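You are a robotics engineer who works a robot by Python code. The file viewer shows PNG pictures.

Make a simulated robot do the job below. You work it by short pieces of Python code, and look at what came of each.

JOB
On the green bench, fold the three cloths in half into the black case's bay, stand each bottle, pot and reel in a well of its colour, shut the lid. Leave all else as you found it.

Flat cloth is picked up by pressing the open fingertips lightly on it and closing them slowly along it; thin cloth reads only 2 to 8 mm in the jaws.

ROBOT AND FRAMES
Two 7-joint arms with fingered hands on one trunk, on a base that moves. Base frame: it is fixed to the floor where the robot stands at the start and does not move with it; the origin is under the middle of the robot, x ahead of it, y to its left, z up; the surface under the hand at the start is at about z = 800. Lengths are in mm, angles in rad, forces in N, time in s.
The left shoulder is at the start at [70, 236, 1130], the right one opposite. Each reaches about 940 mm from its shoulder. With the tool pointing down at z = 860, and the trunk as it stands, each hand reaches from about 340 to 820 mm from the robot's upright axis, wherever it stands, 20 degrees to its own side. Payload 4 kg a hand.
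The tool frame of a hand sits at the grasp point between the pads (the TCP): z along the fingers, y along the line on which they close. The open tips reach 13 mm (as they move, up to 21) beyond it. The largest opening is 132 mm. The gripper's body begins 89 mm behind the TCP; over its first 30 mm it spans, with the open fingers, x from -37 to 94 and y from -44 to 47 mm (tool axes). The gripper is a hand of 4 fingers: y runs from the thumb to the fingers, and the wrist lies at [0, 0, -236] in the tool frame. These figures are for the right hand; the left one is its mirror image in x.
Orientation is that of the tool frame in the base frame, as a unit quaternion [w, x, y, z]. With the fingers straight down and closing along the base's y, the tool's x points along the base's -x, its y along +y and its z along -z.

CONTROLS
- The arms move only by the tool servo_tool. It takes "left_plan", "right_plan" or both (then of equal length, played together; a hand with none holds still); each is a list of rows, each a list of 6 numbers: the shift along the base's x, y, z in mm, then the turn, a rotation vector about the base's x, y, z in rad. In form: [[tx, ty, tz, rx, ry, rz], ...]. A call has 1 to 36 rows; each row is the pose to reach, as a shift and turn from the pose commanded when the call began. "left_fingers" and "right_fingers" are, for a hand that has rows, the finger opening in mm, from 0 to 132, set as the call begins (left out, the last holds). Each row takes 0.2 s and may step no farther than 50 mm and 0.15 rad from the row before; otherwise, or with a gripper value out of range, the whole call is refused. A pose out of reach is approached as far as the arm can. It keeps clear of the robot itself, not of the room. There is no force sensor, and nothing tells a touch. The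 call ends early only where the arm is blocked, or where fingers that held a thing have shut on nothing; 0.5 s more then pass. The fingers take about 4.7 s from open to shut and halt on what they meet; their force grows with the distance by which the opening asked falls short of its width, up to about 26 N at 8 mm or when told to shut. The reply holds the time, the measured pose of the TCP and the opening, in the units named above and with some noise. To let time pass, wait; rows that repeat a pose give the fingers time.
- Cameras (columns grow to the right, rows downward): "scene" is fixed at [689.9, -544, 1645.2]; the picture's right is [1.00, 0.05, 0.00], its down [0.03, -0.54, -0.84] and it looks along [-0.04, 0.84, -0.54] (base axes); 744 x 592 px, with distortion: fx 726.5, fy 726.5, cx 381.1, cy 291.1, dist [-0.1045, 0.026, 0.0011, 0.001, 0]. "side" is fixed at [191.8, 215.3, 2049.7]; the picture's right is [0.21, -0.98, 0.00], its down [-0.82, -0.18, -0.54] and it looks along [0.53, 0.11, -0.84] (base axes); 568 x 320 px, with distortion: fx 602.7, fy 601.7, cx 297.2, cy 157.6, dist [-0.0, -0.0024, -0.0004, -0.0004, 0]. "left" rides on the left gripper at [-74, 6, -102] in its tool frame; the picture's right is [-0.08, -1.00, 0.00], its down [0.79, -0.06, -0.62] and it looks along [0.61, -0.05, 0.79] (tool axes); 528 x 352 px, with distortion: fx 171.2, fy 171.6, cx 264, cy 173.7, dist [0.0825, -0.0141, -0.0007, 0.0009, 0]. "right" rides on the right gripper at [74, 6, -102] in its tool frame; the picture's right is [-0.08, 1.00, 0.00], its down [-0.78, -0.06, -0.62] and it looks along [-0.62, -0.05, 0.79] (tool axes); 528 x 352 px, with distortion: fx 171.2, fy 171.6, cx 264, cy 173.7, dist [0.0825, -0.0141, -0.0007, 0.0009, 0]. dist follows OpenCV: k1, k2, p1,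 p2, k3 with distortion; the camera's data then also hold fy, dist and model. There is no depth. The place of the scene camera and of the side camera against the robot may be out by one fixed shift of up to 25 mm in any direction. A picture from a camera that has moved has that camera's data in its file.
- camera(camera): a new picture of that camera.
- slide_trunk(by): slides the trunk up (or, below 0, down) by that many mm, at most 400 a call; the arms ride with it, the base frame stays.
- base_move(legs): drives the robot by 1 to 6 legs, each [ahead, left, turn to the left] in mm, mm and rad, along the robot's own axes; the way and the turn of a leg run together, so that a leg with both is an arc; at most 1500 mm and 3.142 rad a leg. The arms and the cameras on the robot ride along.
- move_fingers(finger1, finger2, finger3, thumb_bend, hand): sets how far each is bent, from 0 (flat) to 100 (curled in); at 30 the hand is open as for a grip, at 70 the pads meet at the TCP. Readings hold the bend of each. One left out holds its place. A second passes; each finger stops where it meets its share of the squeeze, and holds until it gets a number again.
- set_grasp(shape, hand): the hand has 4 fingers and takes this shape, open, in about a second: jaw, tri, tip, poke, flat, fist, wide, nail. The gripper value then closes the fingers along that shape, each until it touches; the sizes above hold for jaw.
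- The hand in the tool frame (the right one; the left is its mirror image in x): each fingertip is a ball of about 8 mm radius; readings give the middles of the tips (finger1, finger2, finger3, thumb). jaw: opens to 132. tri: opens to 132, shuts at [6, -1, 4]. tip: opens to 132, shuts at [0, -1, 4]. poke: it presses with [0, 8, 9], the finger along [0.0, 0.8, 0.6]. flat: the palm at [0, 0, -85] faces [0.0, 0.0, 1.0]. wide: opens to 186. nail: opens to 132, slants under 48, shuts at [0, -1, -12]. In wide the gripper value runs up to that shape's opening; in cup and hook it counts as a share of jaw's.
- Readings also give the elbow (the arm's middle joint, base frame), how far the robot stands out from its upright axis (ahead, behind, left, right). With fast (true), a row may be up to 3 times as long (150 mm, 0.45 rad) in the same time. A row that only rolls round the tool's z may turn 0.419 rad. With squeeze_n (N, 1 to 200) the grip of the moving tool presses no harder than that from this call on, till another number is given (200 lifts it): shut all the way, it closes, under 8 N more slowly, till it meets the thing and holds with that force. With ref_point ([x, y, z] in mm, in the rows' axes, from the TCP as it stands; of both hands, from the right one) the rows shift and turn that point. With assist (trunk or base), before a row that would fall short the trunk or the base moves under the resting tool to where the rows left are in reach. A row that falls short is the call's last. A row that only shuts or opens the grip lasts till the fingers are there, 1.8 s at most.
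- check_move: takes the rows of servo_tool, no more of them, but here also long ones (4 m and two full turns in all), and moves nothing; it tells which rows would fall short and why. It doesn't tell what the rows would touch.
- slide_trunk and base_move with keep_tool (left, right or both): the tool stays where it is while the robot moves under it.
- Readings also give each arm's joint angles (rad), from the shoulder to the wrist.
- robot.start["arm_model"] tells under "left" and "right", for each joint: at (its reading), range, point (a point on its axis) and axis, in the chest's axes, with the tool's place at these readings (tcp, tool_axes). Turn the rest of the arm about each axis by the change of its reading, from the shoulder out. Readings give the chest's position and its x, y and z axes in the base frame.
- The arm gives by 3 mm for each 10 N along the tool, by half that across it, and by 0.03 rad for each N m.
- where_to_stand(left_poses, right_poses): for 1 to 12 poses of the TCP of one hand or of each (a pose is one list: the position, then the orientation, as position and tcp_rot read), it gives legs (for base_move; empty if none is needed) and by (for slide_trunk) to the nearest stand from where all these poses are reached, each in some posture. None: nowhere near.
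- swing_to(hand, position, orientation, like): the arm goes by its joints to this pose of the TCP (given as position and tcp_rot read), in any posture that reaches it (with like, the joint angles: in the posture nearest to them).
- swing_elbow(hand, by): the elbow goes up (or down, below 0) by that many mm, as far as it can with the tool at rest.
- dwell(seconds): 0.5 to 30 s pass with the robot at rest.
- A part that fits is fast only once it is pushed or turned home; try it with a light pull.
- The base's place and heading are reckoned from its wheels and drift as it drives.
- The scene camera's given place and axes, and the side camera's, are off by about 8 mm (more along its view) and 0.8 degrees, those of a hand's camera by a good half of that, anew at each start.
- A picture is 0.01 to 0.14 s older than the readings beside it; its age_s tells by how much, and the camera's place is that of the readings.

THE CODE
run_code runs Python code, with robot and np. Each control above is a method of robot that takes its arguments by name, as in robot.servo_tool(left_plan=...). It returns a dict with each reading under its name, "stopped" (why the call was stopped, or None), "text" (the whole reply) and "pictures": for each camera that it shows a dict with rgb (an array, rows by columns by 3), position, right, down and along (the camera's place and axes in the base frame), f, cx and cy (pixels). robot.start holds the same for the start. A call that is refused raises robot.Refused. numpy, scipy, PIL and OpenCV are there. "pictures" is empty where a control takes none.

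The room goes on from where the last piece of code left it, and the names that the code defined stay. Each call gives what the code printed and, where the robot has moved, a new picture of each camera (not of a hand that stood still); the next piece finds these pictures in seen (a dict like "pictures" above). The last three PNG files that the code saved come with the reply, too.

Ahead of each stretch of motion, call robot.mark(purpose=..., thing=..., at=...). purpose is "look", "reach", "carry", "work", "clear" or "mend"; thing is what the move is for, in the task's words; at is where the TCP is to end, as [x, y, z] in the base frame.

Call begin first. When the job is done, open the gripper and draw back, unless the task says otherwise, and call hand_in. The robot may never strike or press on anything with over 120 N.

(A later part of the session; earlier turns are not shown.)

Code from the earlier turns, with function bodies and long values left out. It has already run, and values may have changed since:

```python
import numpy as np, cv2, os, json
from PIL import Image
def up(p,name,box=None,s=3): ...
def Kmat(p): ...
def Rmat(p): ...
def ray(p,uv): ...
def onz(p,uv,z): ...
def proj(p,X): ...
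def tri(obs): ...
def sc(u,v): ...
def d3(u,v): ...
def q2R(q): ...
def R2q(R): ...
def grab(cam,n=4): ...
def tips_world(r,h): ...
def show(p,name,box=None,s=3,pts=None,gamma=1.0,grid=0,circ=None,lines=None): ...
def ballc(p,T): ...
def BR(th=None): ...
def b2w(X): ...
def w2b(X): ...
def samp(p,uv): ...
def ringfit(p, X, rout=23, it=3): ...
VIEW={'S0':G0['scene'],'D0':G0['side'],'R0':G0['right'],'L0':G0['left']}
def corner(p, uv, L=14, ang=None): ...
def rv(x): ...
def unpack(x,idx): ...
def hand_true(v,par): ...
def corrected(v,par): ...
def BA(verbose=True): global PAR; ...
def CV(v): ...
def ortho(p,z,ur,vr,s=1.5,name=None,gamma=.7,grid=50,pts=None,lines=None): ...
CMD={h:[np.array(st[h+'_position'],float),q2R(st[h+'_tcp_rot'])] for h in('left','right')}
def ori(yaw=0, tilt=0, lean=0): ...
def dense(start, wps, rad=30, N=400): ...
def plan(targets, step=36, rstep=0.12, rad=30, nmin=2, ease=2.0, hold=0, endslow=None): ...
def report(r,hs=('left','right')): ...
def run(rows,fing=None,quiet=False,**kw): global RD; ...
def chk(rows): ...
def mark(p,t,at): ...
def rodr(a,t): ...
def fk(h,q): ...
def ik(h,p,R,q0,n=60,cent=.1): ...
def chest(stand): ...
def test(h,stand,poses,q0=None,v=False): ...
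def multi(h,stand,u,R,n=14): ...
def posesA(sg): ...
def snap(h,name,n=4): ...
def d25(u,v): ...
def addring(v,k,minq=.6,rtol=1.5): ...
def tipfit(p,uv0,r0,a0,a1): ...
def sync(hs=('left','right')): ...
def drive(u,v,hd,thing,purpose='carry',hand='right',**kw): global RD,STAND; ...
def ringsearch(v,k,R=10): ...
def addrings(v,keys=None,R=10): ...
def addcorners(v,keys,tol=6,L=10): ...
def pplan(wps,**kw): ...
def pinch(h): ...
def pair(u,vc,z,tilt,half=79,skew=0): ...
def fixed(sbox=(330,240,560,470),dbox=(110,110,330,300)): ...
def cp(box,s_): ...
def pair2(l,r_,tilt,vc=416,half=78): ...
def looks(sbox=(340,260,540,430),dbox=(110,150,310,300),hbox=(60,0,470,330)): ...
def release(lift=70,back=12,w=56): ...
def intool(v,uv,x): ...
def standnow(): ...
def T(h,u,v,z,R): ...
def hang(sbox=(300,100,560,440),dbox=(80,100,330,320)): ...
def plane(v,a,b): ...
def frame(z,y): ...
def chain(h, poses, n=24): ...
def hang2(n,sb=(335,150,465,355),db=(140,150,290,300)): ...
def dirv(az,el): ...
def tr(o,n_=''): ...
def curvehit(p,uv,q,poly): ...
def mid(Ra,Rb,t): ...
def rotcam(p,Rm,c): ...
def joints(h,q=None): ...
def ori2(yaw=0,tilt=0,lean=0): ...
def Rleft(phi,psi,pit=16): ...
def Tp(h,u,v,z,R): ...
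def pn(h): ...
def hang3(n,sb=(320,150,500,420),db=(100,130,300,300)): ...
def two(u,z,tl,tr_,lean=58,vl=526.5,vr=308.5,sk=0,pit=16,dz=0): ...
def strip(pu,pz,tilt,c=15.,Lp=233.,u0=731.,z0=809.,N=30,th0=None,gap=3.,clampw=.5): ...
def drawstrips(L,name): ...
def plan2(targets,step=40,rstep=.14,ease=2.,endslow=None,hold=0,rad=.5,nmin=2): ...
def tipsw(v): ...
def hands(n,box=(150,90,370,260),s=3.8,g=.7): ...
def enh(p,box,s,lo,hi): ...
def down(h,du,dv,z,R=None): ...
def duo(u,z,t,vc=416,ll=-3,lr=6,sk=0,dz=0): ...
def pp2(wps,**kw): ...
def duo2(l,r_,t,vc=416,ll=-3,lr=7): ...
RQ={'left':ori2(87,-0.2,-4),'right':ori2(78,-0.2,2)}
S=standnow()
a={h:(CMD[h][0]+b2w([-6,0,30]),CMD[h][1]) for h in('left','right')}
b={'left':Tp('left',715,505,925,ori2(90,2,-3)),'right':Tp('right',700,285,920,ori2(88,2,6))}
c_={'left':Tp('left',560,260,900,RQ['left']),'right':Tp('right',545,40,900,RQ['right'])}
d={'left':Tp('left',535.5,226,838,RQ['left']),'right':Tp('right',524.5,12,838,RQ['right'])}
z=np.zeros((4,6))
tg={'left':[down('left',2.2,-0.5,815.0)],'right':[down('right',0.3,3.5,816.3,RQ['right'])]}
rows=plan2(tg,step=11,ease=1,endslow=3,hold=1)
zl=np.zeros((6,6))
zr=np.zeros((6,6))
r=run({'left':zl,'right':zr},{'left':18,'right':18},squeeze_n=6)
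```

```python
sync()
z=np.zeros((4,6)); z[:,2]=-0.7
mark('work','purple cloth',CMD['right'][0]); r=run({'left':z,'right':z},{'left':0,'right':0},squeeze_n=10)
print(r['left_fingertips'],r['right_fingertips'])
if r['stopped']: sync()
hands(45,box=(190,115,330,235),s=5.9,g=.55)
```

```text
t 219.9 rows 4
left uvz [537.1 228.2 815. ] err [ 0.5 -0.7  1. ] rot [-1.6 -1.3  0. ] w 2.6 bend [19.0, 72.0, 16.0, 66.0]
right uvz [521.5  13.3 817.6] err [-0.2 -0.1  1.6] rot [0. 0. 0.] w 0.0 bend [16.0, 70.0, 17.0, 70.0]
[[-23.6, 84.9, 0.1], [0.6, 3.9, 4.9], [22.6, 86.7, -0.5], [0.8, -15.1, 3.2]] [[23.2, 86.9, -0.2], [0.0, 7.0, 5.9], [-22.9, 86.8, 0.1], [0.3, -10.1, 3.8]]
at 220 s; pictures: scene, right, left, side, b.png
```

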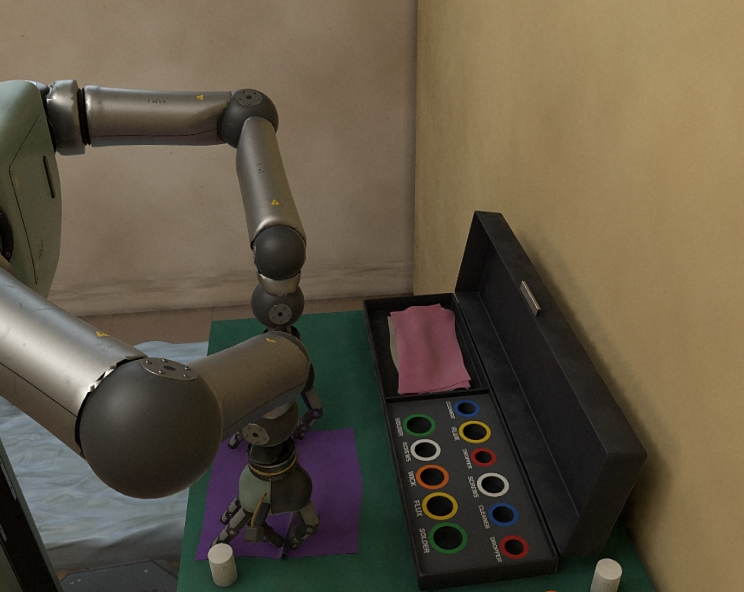

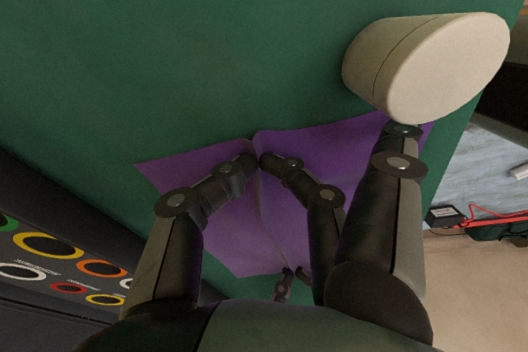

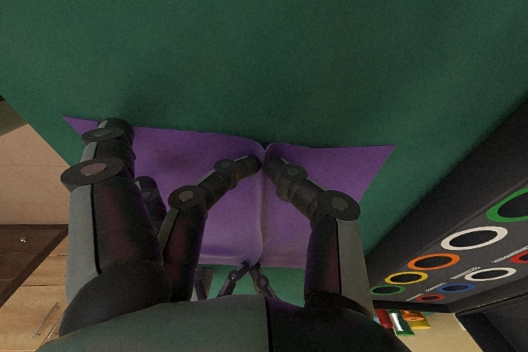

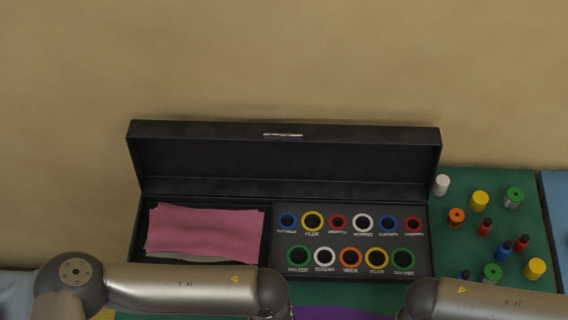

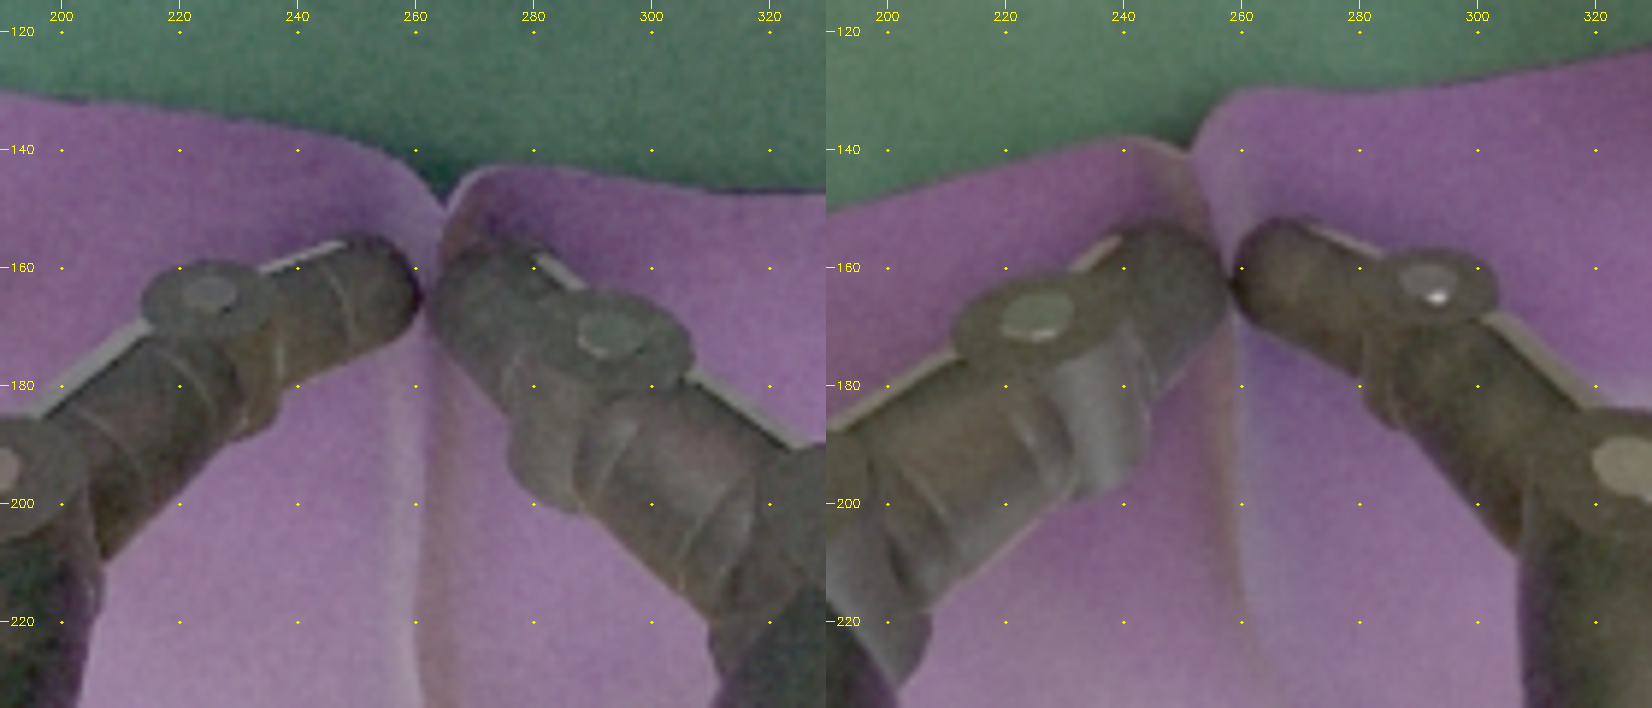

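```python
dzs=[3,9,18,29,39,45]
rows={h:np.array([np.r_[b2w([du*(dz/45)**2,6*(dz/45)**2,dz]),0,0,0] for dz in dzs]) for h,du in(('left',2),('right',10))}
mark('carry','purple cloth',CMD['right'][0]+rows['right'][-1,:3]); r=run(rows)
print(r['left_fingertips'],r['right_fingertips'])
hands(46,box=(130,60,390,270),s=3.2,g=.6)
```

```text
t 221.5 rows 6
left uvz [538.6 234.3 858.8] err [ 0.  -0.6 -0.2] rot [-1.6 -1.3  0. ] w 2.2 bend [27.0, 72.0, 16.0, 67.0]
right uvz [531.4  19.7 861.5] err [-0.4  0.3  0.5] rot [-0.5 -2.8 -0. ] w 0.0 bend [18.0, 70.0, 15.0, 70.0]
[[-23.3, 78.3, 3.9], [0.6, 3.9, 4.9], [22.6, 86.7, -0.5], [-0.1, -14.0, 3.9]] [[22.7, 83.7, 2.4], [0.0, 7.0, 5.9], [-23.1, 88.6, -1.1], [0.3, -10.1, 3.8]]
at 222 s; pictures: scene, right, left, side, b.png
```

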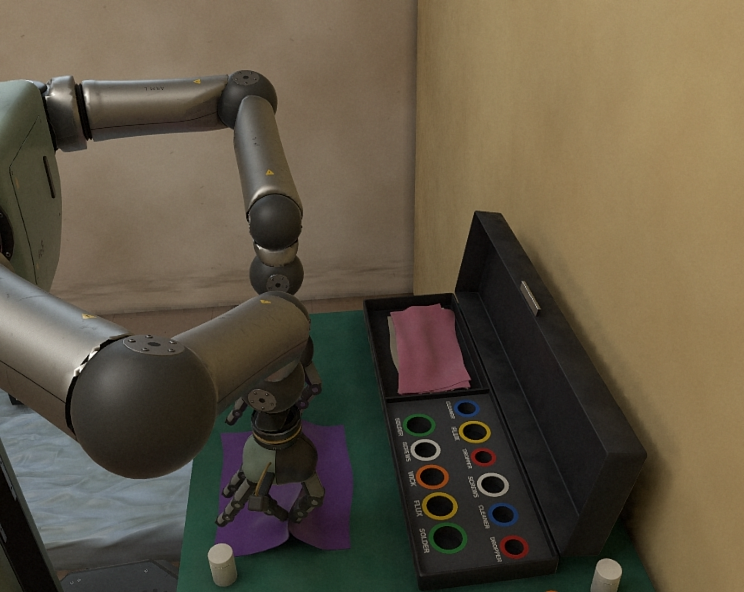

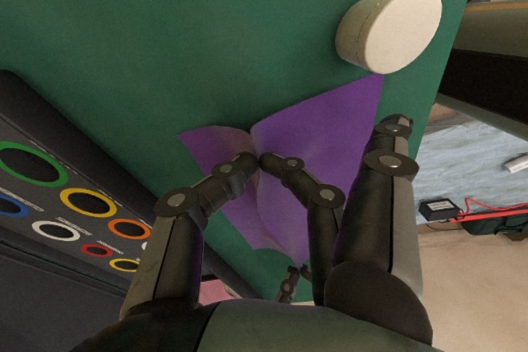

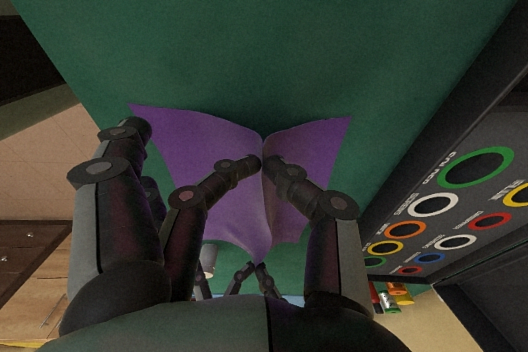

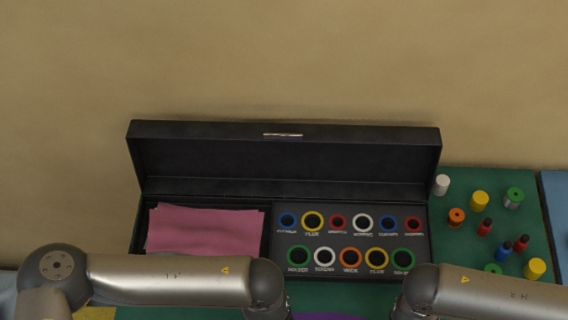

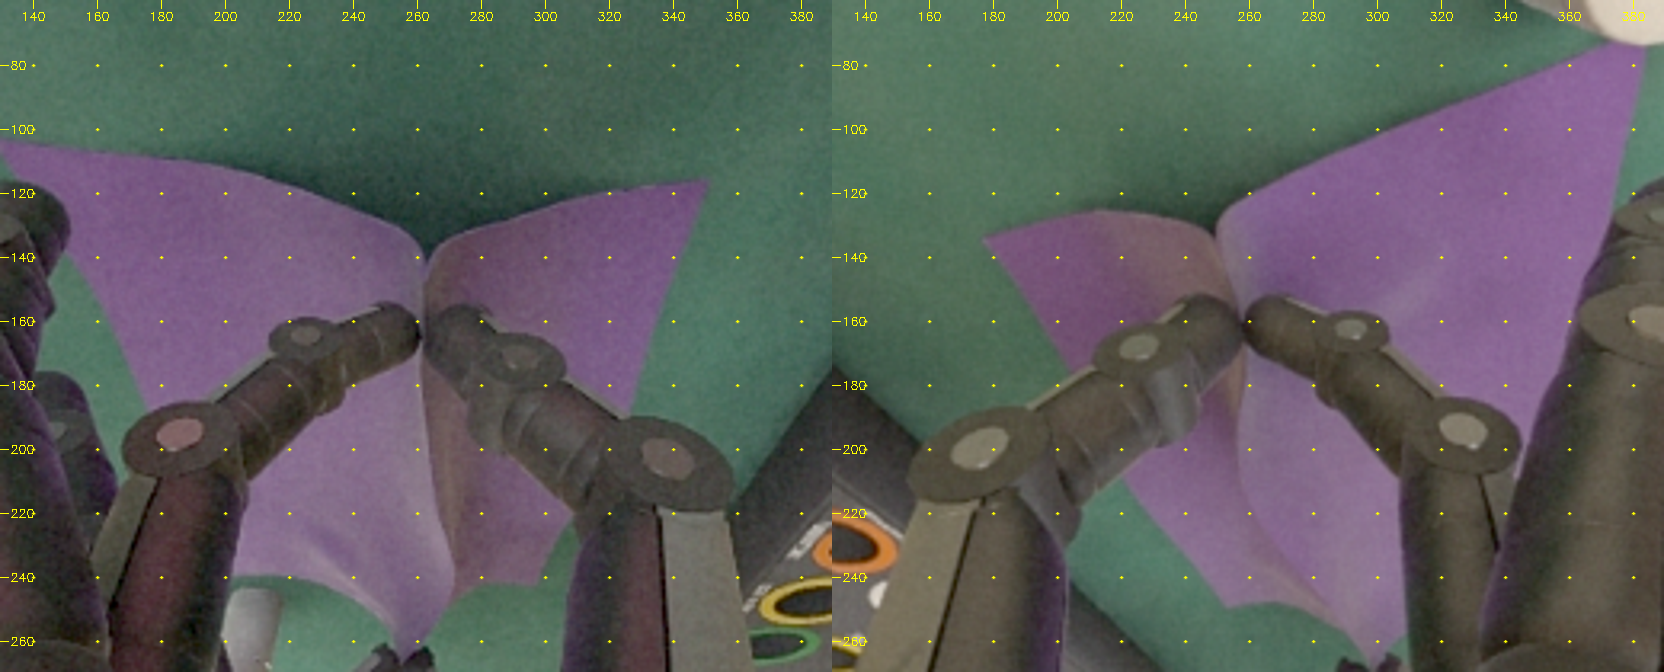

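```python
print(pn('left'),pn('right'))
hw=np.linalg.norm(pn('left')-pn('right'))/2+0.3
def duo3(u,vc,z,t,yl=90,yr=90,ll=-3,lr=6,sk=0): return {'left':Tp('left',u+sk,vc+hw,z,ori2(yl,t,ll)),'right':Tp('right',u-sk,vc-hw,z,ori2(yr,t,lr))}
wps=[duo3(548,136,955,1,88,80,lr=3,sk=2),duo3(600,200,1003,4,89,84,lr=4),duo3(775,400,1003,9,yr=88,lr=9),duo3(828,419.5,995,10,yr=88,ll=-4,lr=11)]
rows=pp2(wps,step=28,ease=2,endslow=6,rad=40); chk(rows)
mark('carry','purple cloth',wps[-1]['right'][0]); r=run(rows)
hang3(47,sb=(350,220,520,420),db=(110,140,300,300))
Image.fromarray(np.concatenate([show(VIEW['L47'],None,(200,60,320,200),7,gamma=.55,grid=10),show(VIEW['R47'],None,(220,45,340,185),7,gamma=.55,grid=10)],1)).save('b.png')
```

```text
[538.9 231.3 854.2] [534.8  21.5 855.6]
23 every row is in reach
left fingertips at the last pose, as now bent (base frame): [[653.0, 665.0, 980.0], [728.0, 654.0, 993.0], [650.0, 618.0, 985.0], [745.0, 657.0, 998.0]]
right fingertips at the last pose, as now bent (base frame): [[684.0, 408.0, 979.0], [757.0, 440.0, 993.0], [672.0, 451.0, 990.0], [773.0, 442.0, 998.0]]
t 227.3 rows 23
left uvz [827.5 528.2 999. ] err [ 0.7  0.  -0.4] rot [ 2.3 -6.1  0.6] w 1.9 bend [27.0, 72.0, 16.0, 67.0]
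right uvz [ 823.6  311.2 1000.2] err [-0.4  0.2  0.3] rot [-0.3 -1.3 -4.4] w 0.0 bend [18.0, 70.0, 15.0, 70.0]
at 228 s; pictures: scene, right, left, side, a.png, c.png, b.png
```

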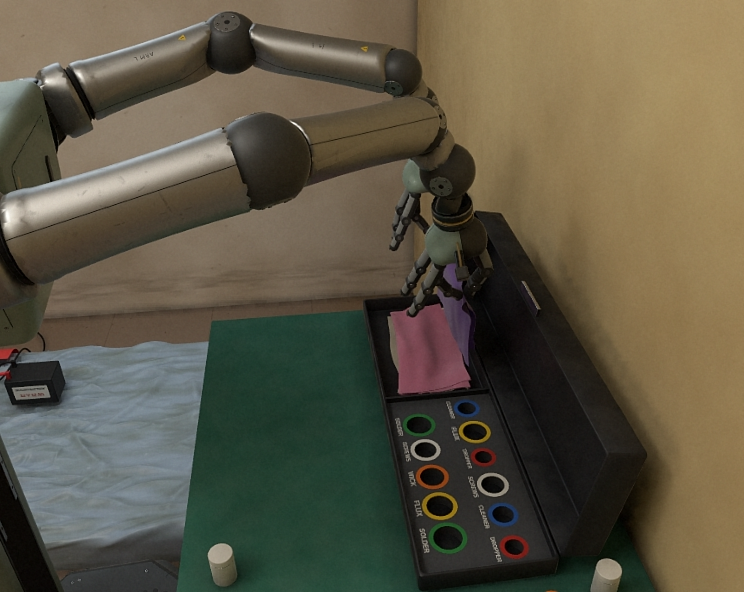

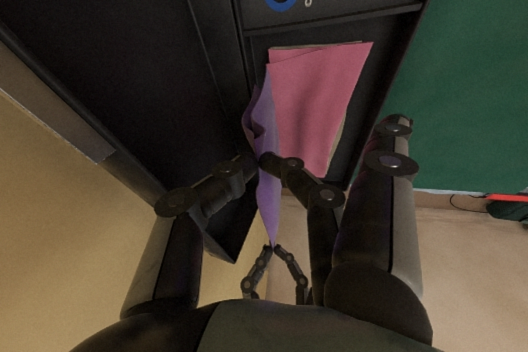

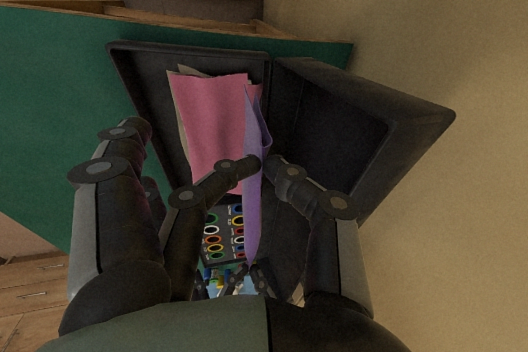

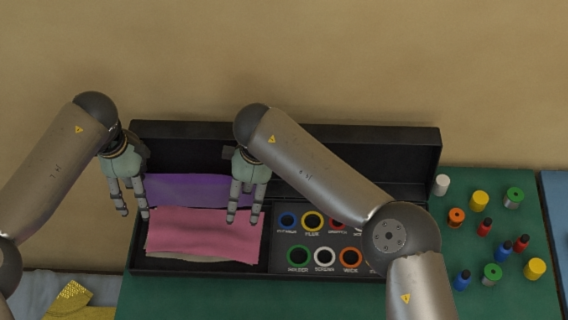

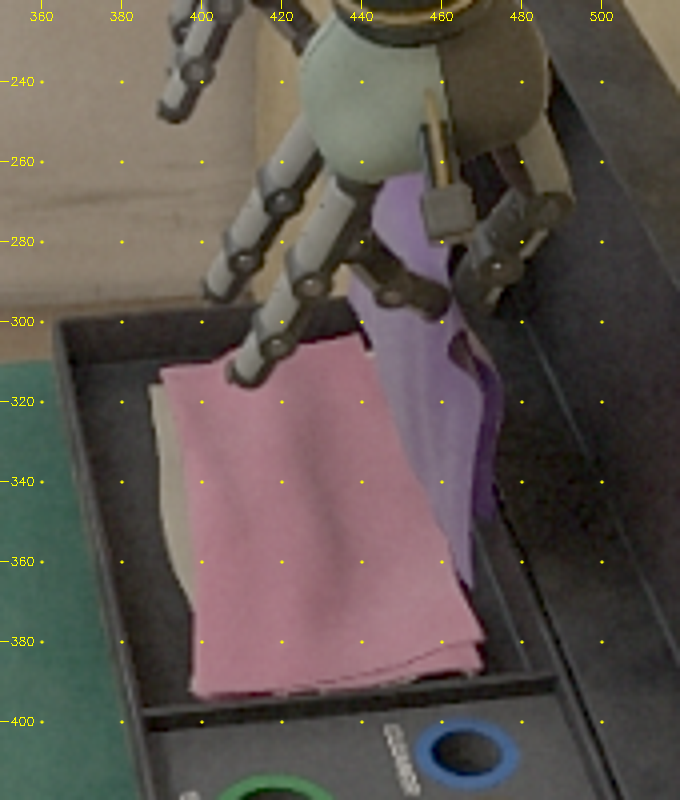

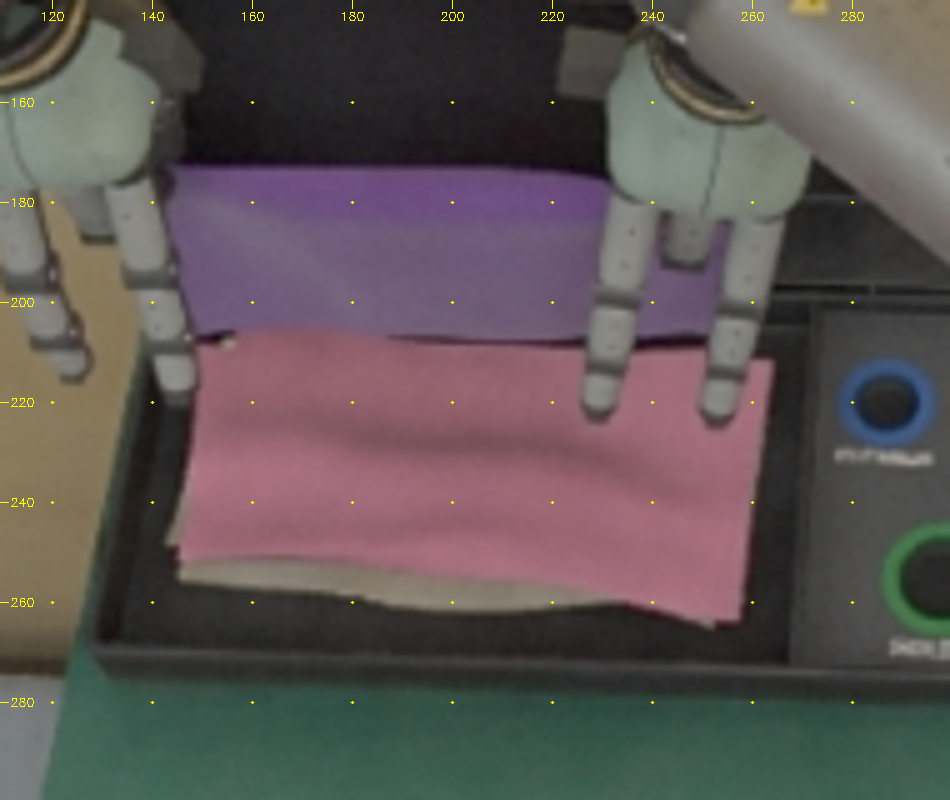

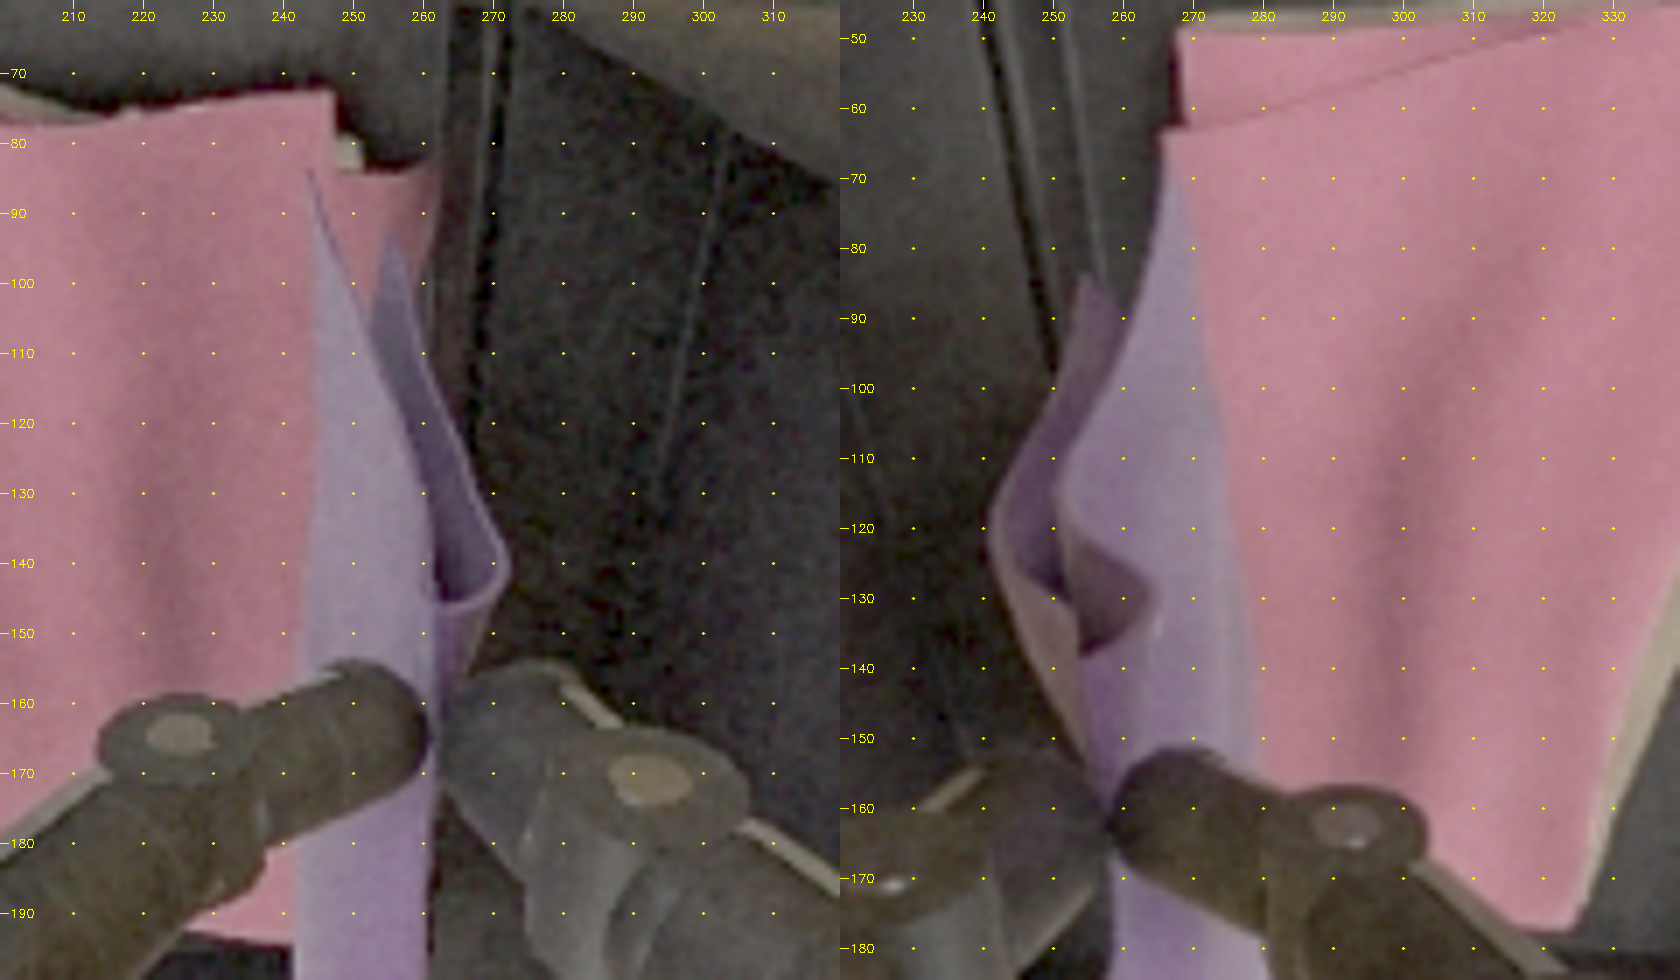

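```python
tr([('R47',(266,64)),('S47',(467.5,368))],'right near'); tr([('R47',(254.5,83)),('S47',(472.5,349))],'right far')
tr([('L47',(244,84)),('D47',(147.5,206))],'left near')
print([w2b(onz(CV('L47'),(255.5,93),z)) for z in(865,875,885)])
tr([('L47',(247.3,72.5)),('D42',(149.3,208.5)),('S47',(440.5,303.5))],'pink upper left')
tr([('R47',(265.3,63.3)),('D42',(258,209.3)),('S47',(471,379.5))],'pink upper right')
tr([('R47',(267.5,49)),('D47',(264.3,212)),('S47',(470,387))],'pink lower right')
tr([('L47',(166,70.5)),('D47',(145.3,251.5)),('S47',(389.5,311.5))],'pink fold left')
tr([('R47',(373,42)),('D47',(257.7,264)),('S47',(398,393))],'pink fold right')
```

```text
right near [837.7 291.4 859.5] [array([1.3, 0.1]), array([ 0.9, -0.1])]
right far [845.3 296.3 895. ] [array([ 1.4, -0. ]), array([ 0.9, -0.2])]
left near [828.  542.1 853.8] [array([0.1, 0.1]), array([-0.1,  0.1])]
[array([841.4, 535.8, 865. ]), array([839.8, 539. , 875. ]), array([838.3, 542.2, 885. ])]
pink upper left [837.8 546.9 822.3] [array([1.8, 0.8]), array([-0.2,  0.3]), array([-0.9,  0.1])]
pink upper right [846.3 301.1 825.5] [array([ 0.2, -0. ]), array([-0. , -0.1]), array([-0. ,  0.1])]
pink lower right [842.2 287.1 821.2] [array([ 0.5, -0.4]), array([-0.2, -0.1]), array([ 0.3, -0. ])]
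pink fold left [734.3 539.9 817.7] [array([3.4, 2.5]), array([-1.1,  0.6]), array([-0.9, -0.1])]
pink fold right [719.4 293.  816. ] [array([ 1.3, -0.9]), array([-0.5, -0.3]), array([0.3, 0.4])]
at 228 s; pictures: none, as the robot has not moved
```

```python
def duo4(l,r_,t,vc=419.5,ll=-3,lr=7): return {'left':Tp('left',l[0],vc+hw,l[1],ori2(90,t,ll)),'right':Tp('right',r_[0],vc-hw,r_[1],ori2(88,t,lr))}
wps=[duo4((830,974),(824,968),10,ll=-4,lr=11),duo4((821,958),(815,950),10,lr=10),duo4((821,938),(816,924),9,lr=10),duo4((794,907),(792,896),6,lr=9),duo4((765,873),(767,868),3),duo4((743,850),(750,846),3)]
rows=pp2(wps,step=13,ease=2,endslow=3,rad=7); chk(rows)
mark('carry','purple cloth',wps[-1]['right'][0]); r=run(rows)
hang3(48,sb=(330,240,510,420),db=(110,160,300,300))
Image.fromarray(np.concatenate([show(VIEW['L48'],None,(190,90,410,270),3.8,gamma=.55,grid=20),show(VIEW['R48'],None,(100,90,320,270),3.8,gamma=.55,grid=20)],1)).save('b.png')
```

```text
18 every row is in reach
left fingertips at the last pose, as now bent (base frame): [[567.0, 651.0, 845.0], [644.0, 640.0, 849.0], [566.0, 604.0, 851.0], [662.0, 643.0, 852.0]]
right fingertips at the last pose, as now bent (base frame): [[606.0, 395.0, 842.0], [679.0, 428.0, 845.0], [595.0, 439.0, 851.0], [696.0, 430.0, 848.0]]
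t 232.2 rows 18
left uvz [741.9 528.3 853.9] err [-0.5  0.2 -0.8] rot [-1.4  1.3 -3.8] w 1.9 bend [27.0, 72.0, 16.0, 67.0]
right uvz [745.5 311.4 851.3] err [-1.   0.1  0. ] rot [ 0.5 -0.   5.6] w 0.0 bend [18.0, 70.0, 15.0, 70.0]
at 232 s; pictures: scene, right, left, side, a.png, c.png, b.png
```

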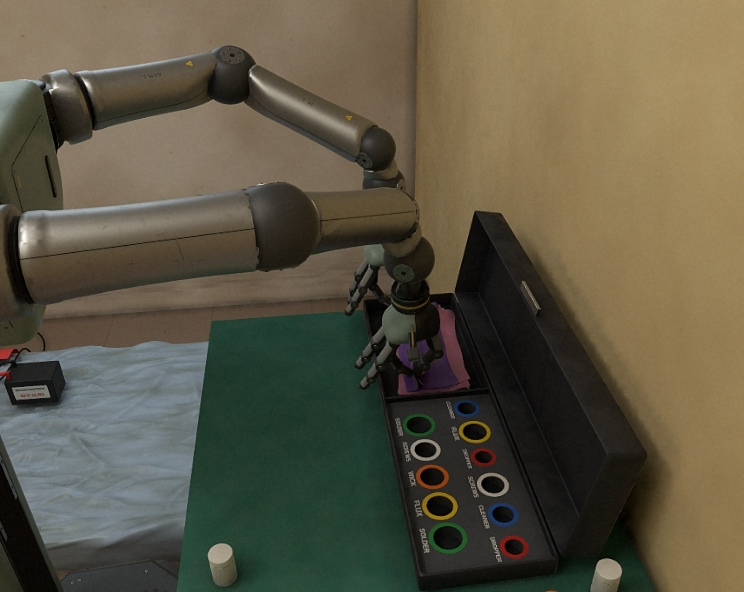

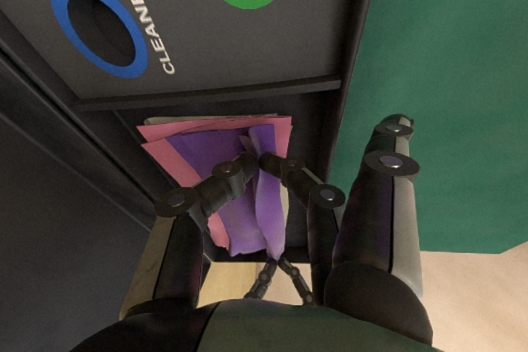

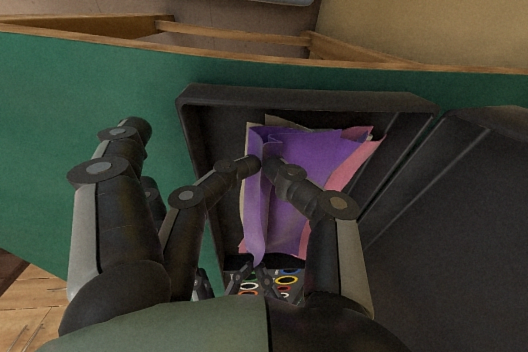

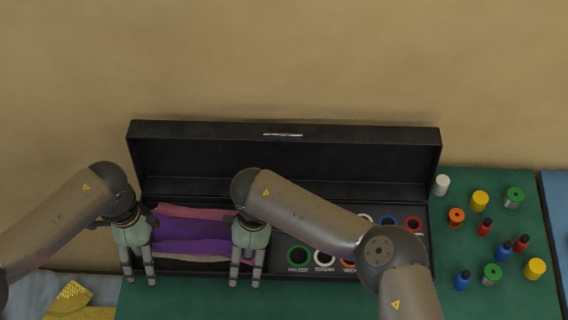

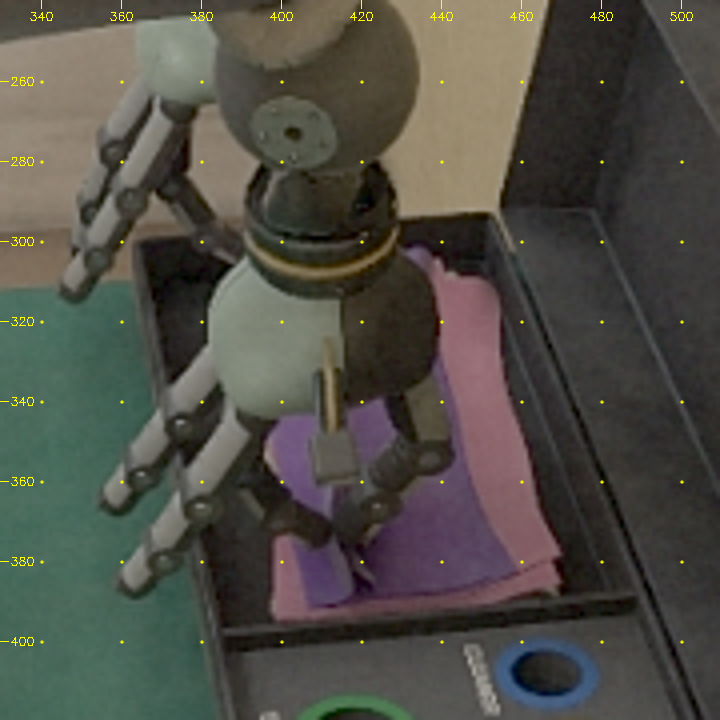

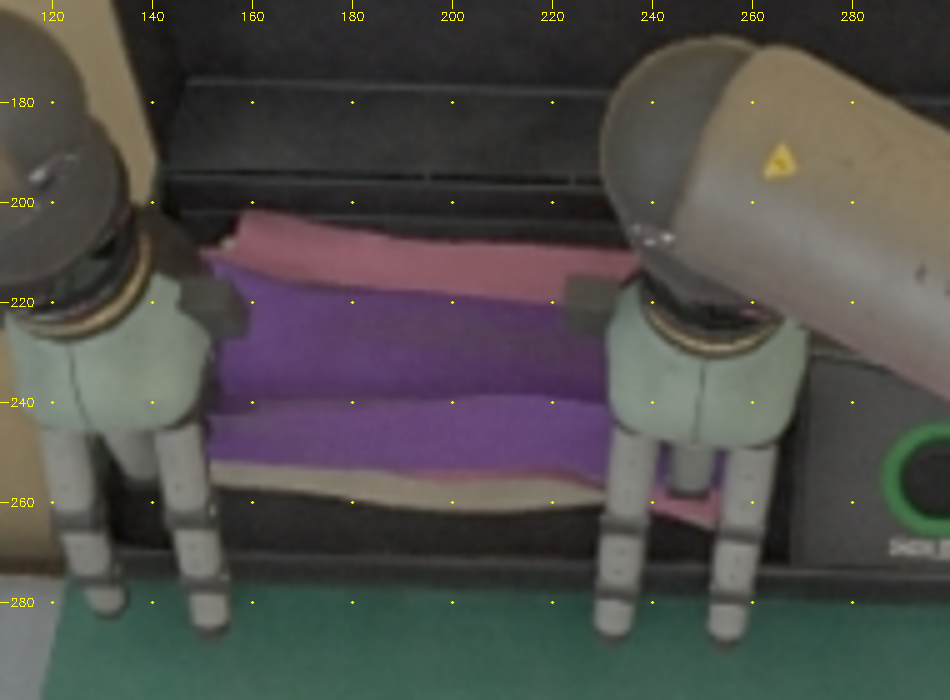

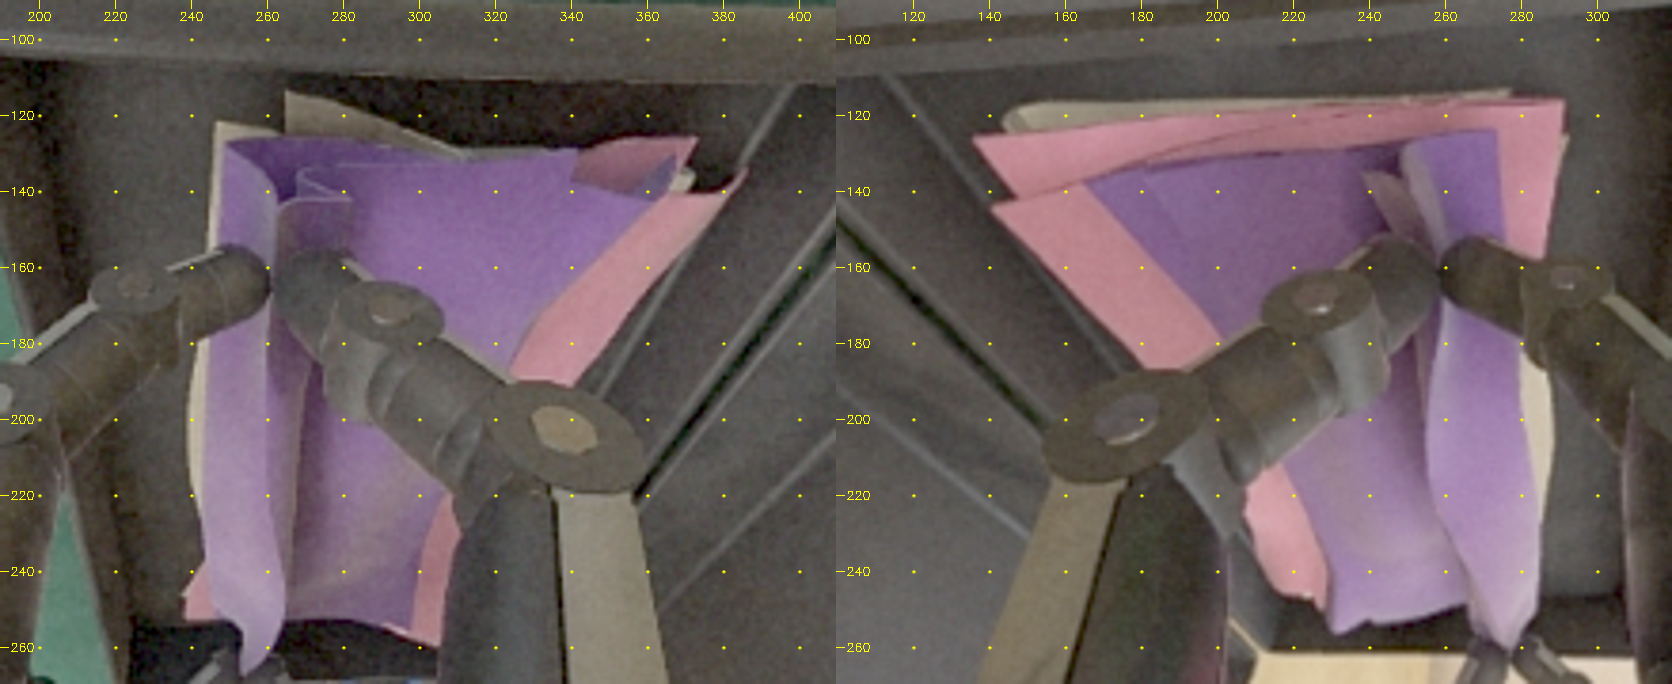

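```python
print(w2b(onz(CV('L48'),(341.5,129),828)),w2b(onz(CV('L48'),(366.5,130.5),828)),w2b(onz(CV('R48'),(180,133),826)),w2b(onz(CV('R48'),(166,137),826)))
wps=[duo4((720,847),(724,844),4)]
rows=pp2(wps,step=9,ease=1.5,endslow=2)
mark('carry','purple cloth',wps[-1]['right'][0]); r=run(rows)
hang3(49,sb=(330,240,510,420),db=(110,160,300,300))
Image.fromarray(np.concatenate([show(VIEW['L49'],None,(200,90,420,270),3.8,gamma=.55,grid=20),show(VIEW['R49'],None,(100,90,320,270),3.8,gamma=.55,grid=20)],1)).save('b.png')
```

```text
[806.1 546.9 828. ] [826.8 546.2 828. ] [810.3 294.9 826. ] [823.4 297.8 826. ]
t 234.3 rows 5
left uvz [719.7 528.1 850.9] err [ 0.4  0.  -0.7] rot [-4.1  3.4 -0.7] w 1.9 bend [27.0, 72.0, 16.0, 67.0]
right uvz [720.7 311.4 849.3] err [0.2 0.1 0.1] rot [-2.2  2.5 -1.1] w 0.0 bend [18.0, 70.0, 15.0, 70.0]
at 234 s; pictures: scene, right, left, side, a.png, c.png, b.png
```

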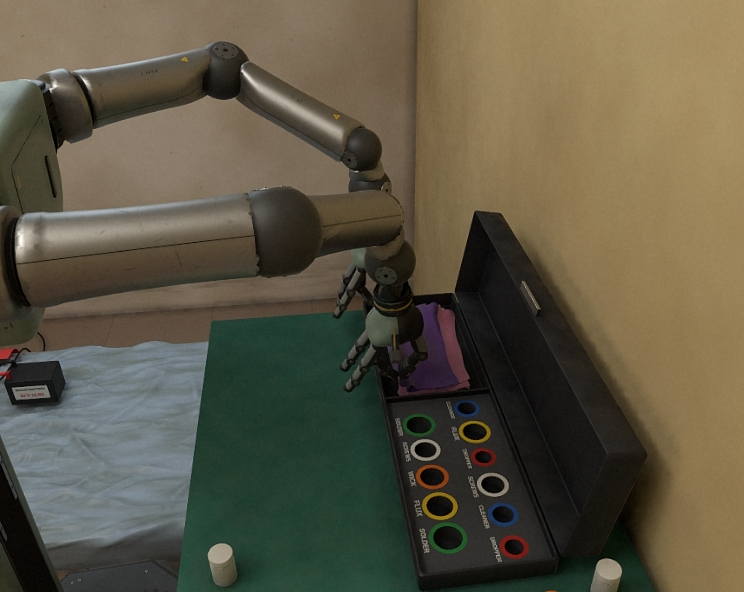

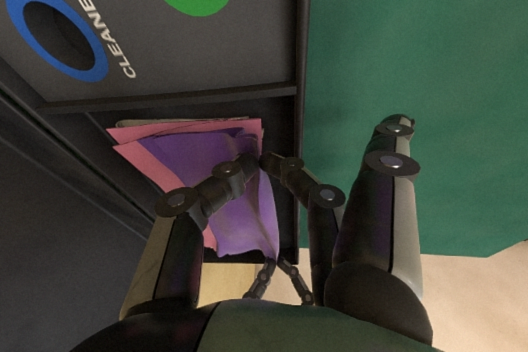

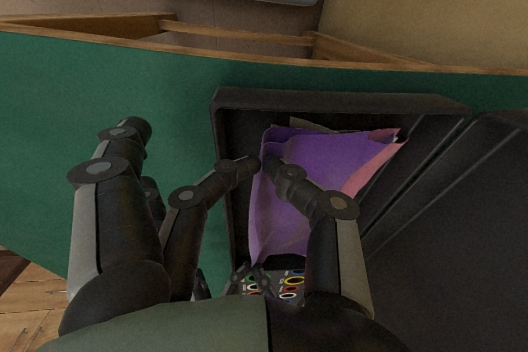

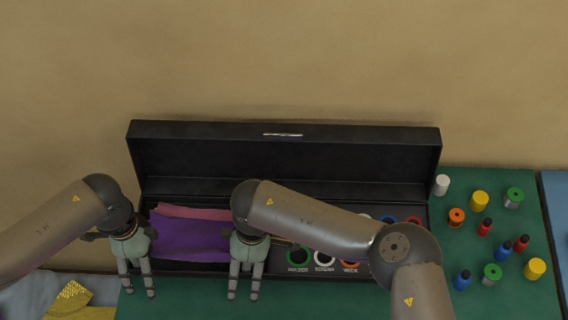

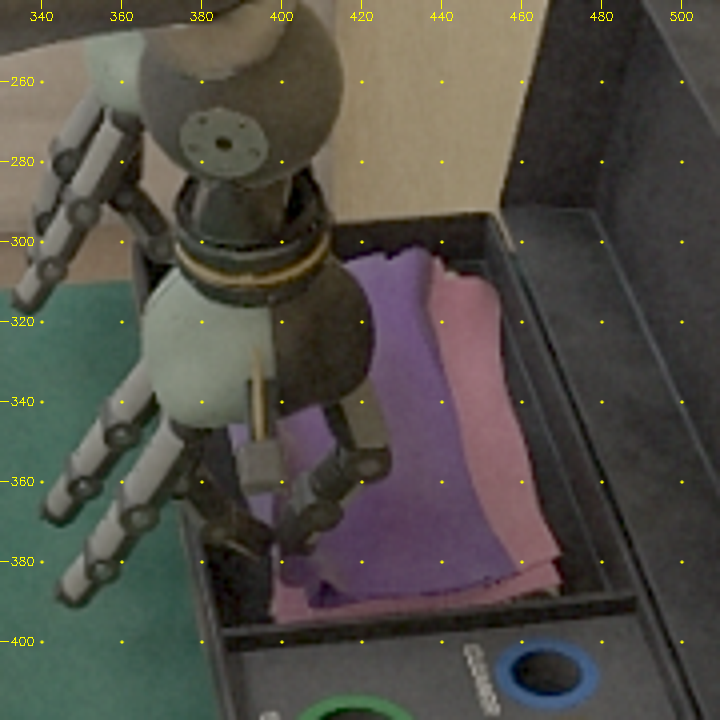

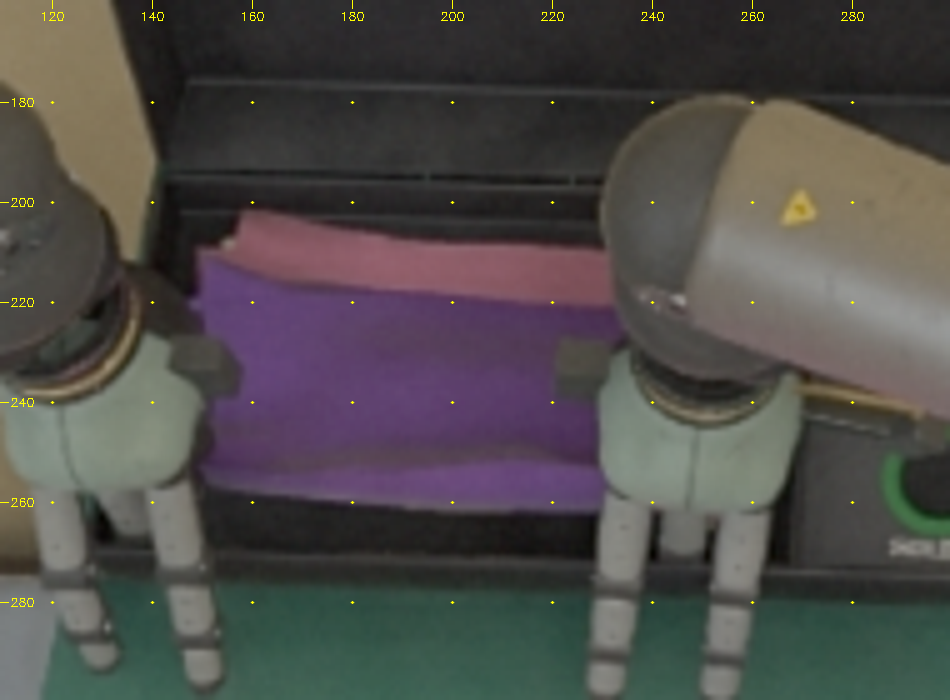

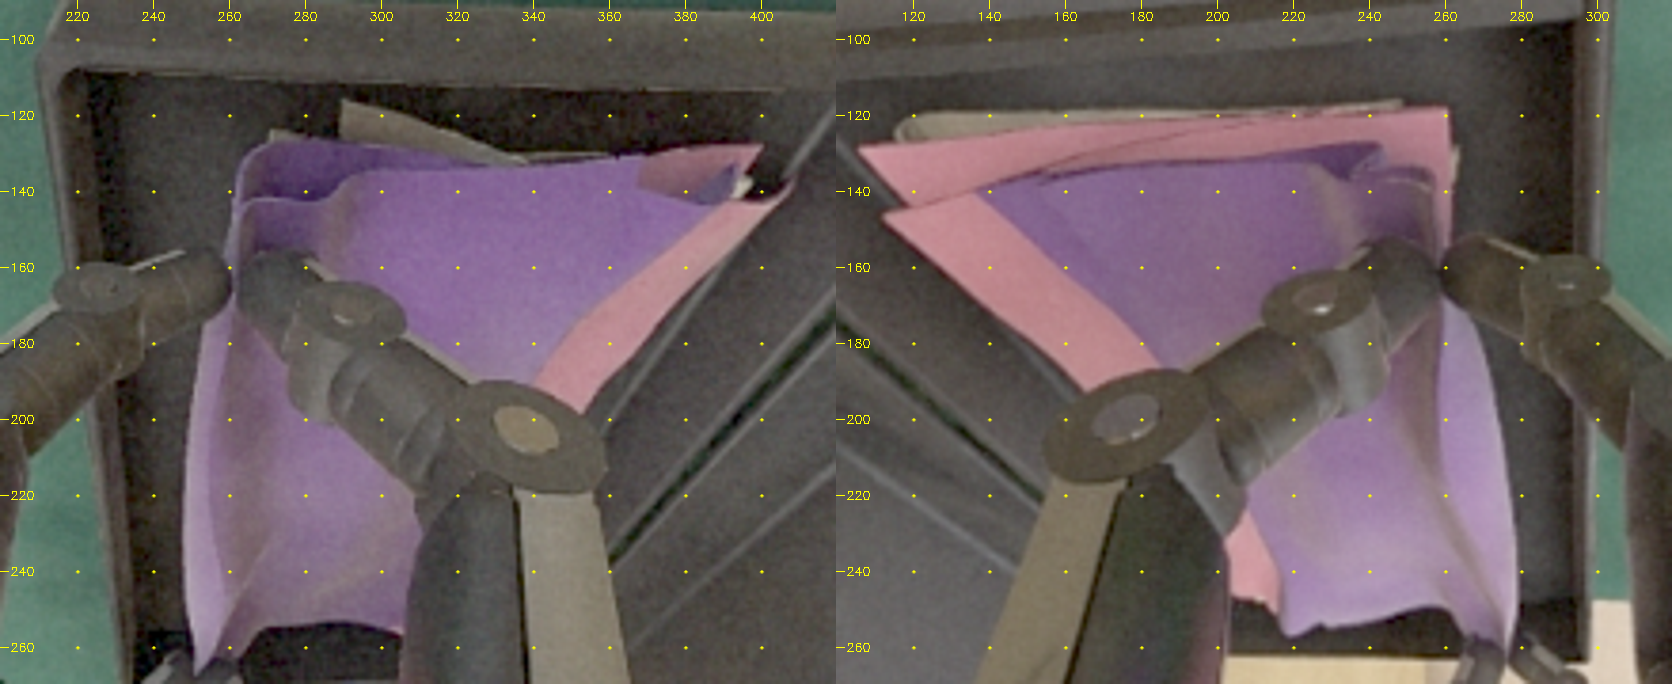

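```python
z=np.zeros((4,6)); mark('clear','purple cloth',CMD['right'][0]+b2w([-60,-20,95])); r=run({'left':z,'right':z},{'left':22,'right':22},quiet=True); print(r['stopped'])
if r['stopped']: sync()
a={h:(CMD[h][0]+b2w([-7,0,32]),CMD[h][1]) for h in('left','right')}
b={'left':Tp('left',650,530,945,ori2(85,3,-3)),'right':Tp('right',660,270,945,ori2(80,4,6))}
rows=pp2([a,b],step=26,ease=4,endslow=2,rad=25); r=run(rows)
VIEW['S50']=grab('scene',4); VIEW['D50']=grab('side',8); snap('left','L50',4); snap('right','R50',4)
show(VIEW['S50'],'a.png',(360,280,500,410),6,gamma=.7); show(VIEW['D50'],'b.png',(125,190,285,285),7,gamma=.7); show(VIEW['D50'],'c.png',(420,160,560,305),8,gamma=.8,grid=10)
```

```text
None
t 238.1 rows 9
left uvz [650.  533.1 949.6] err [ 0.5 -0.5 -0.1] rot [-3.3 -3.3  5.6] w 21.6 bend [1.0, 63.0, 3.0, 64.0]
right uvz [656.9 267.2 950.3] err [ 0.4 -0.3  0. ] rot [-2.  -2.1 -3. ] w 23.3 bend [2.0, 63.0, 0.0, 63.0]
at 238 s; pictures: scene, right, left, side, a.png, b.png, c.png
```

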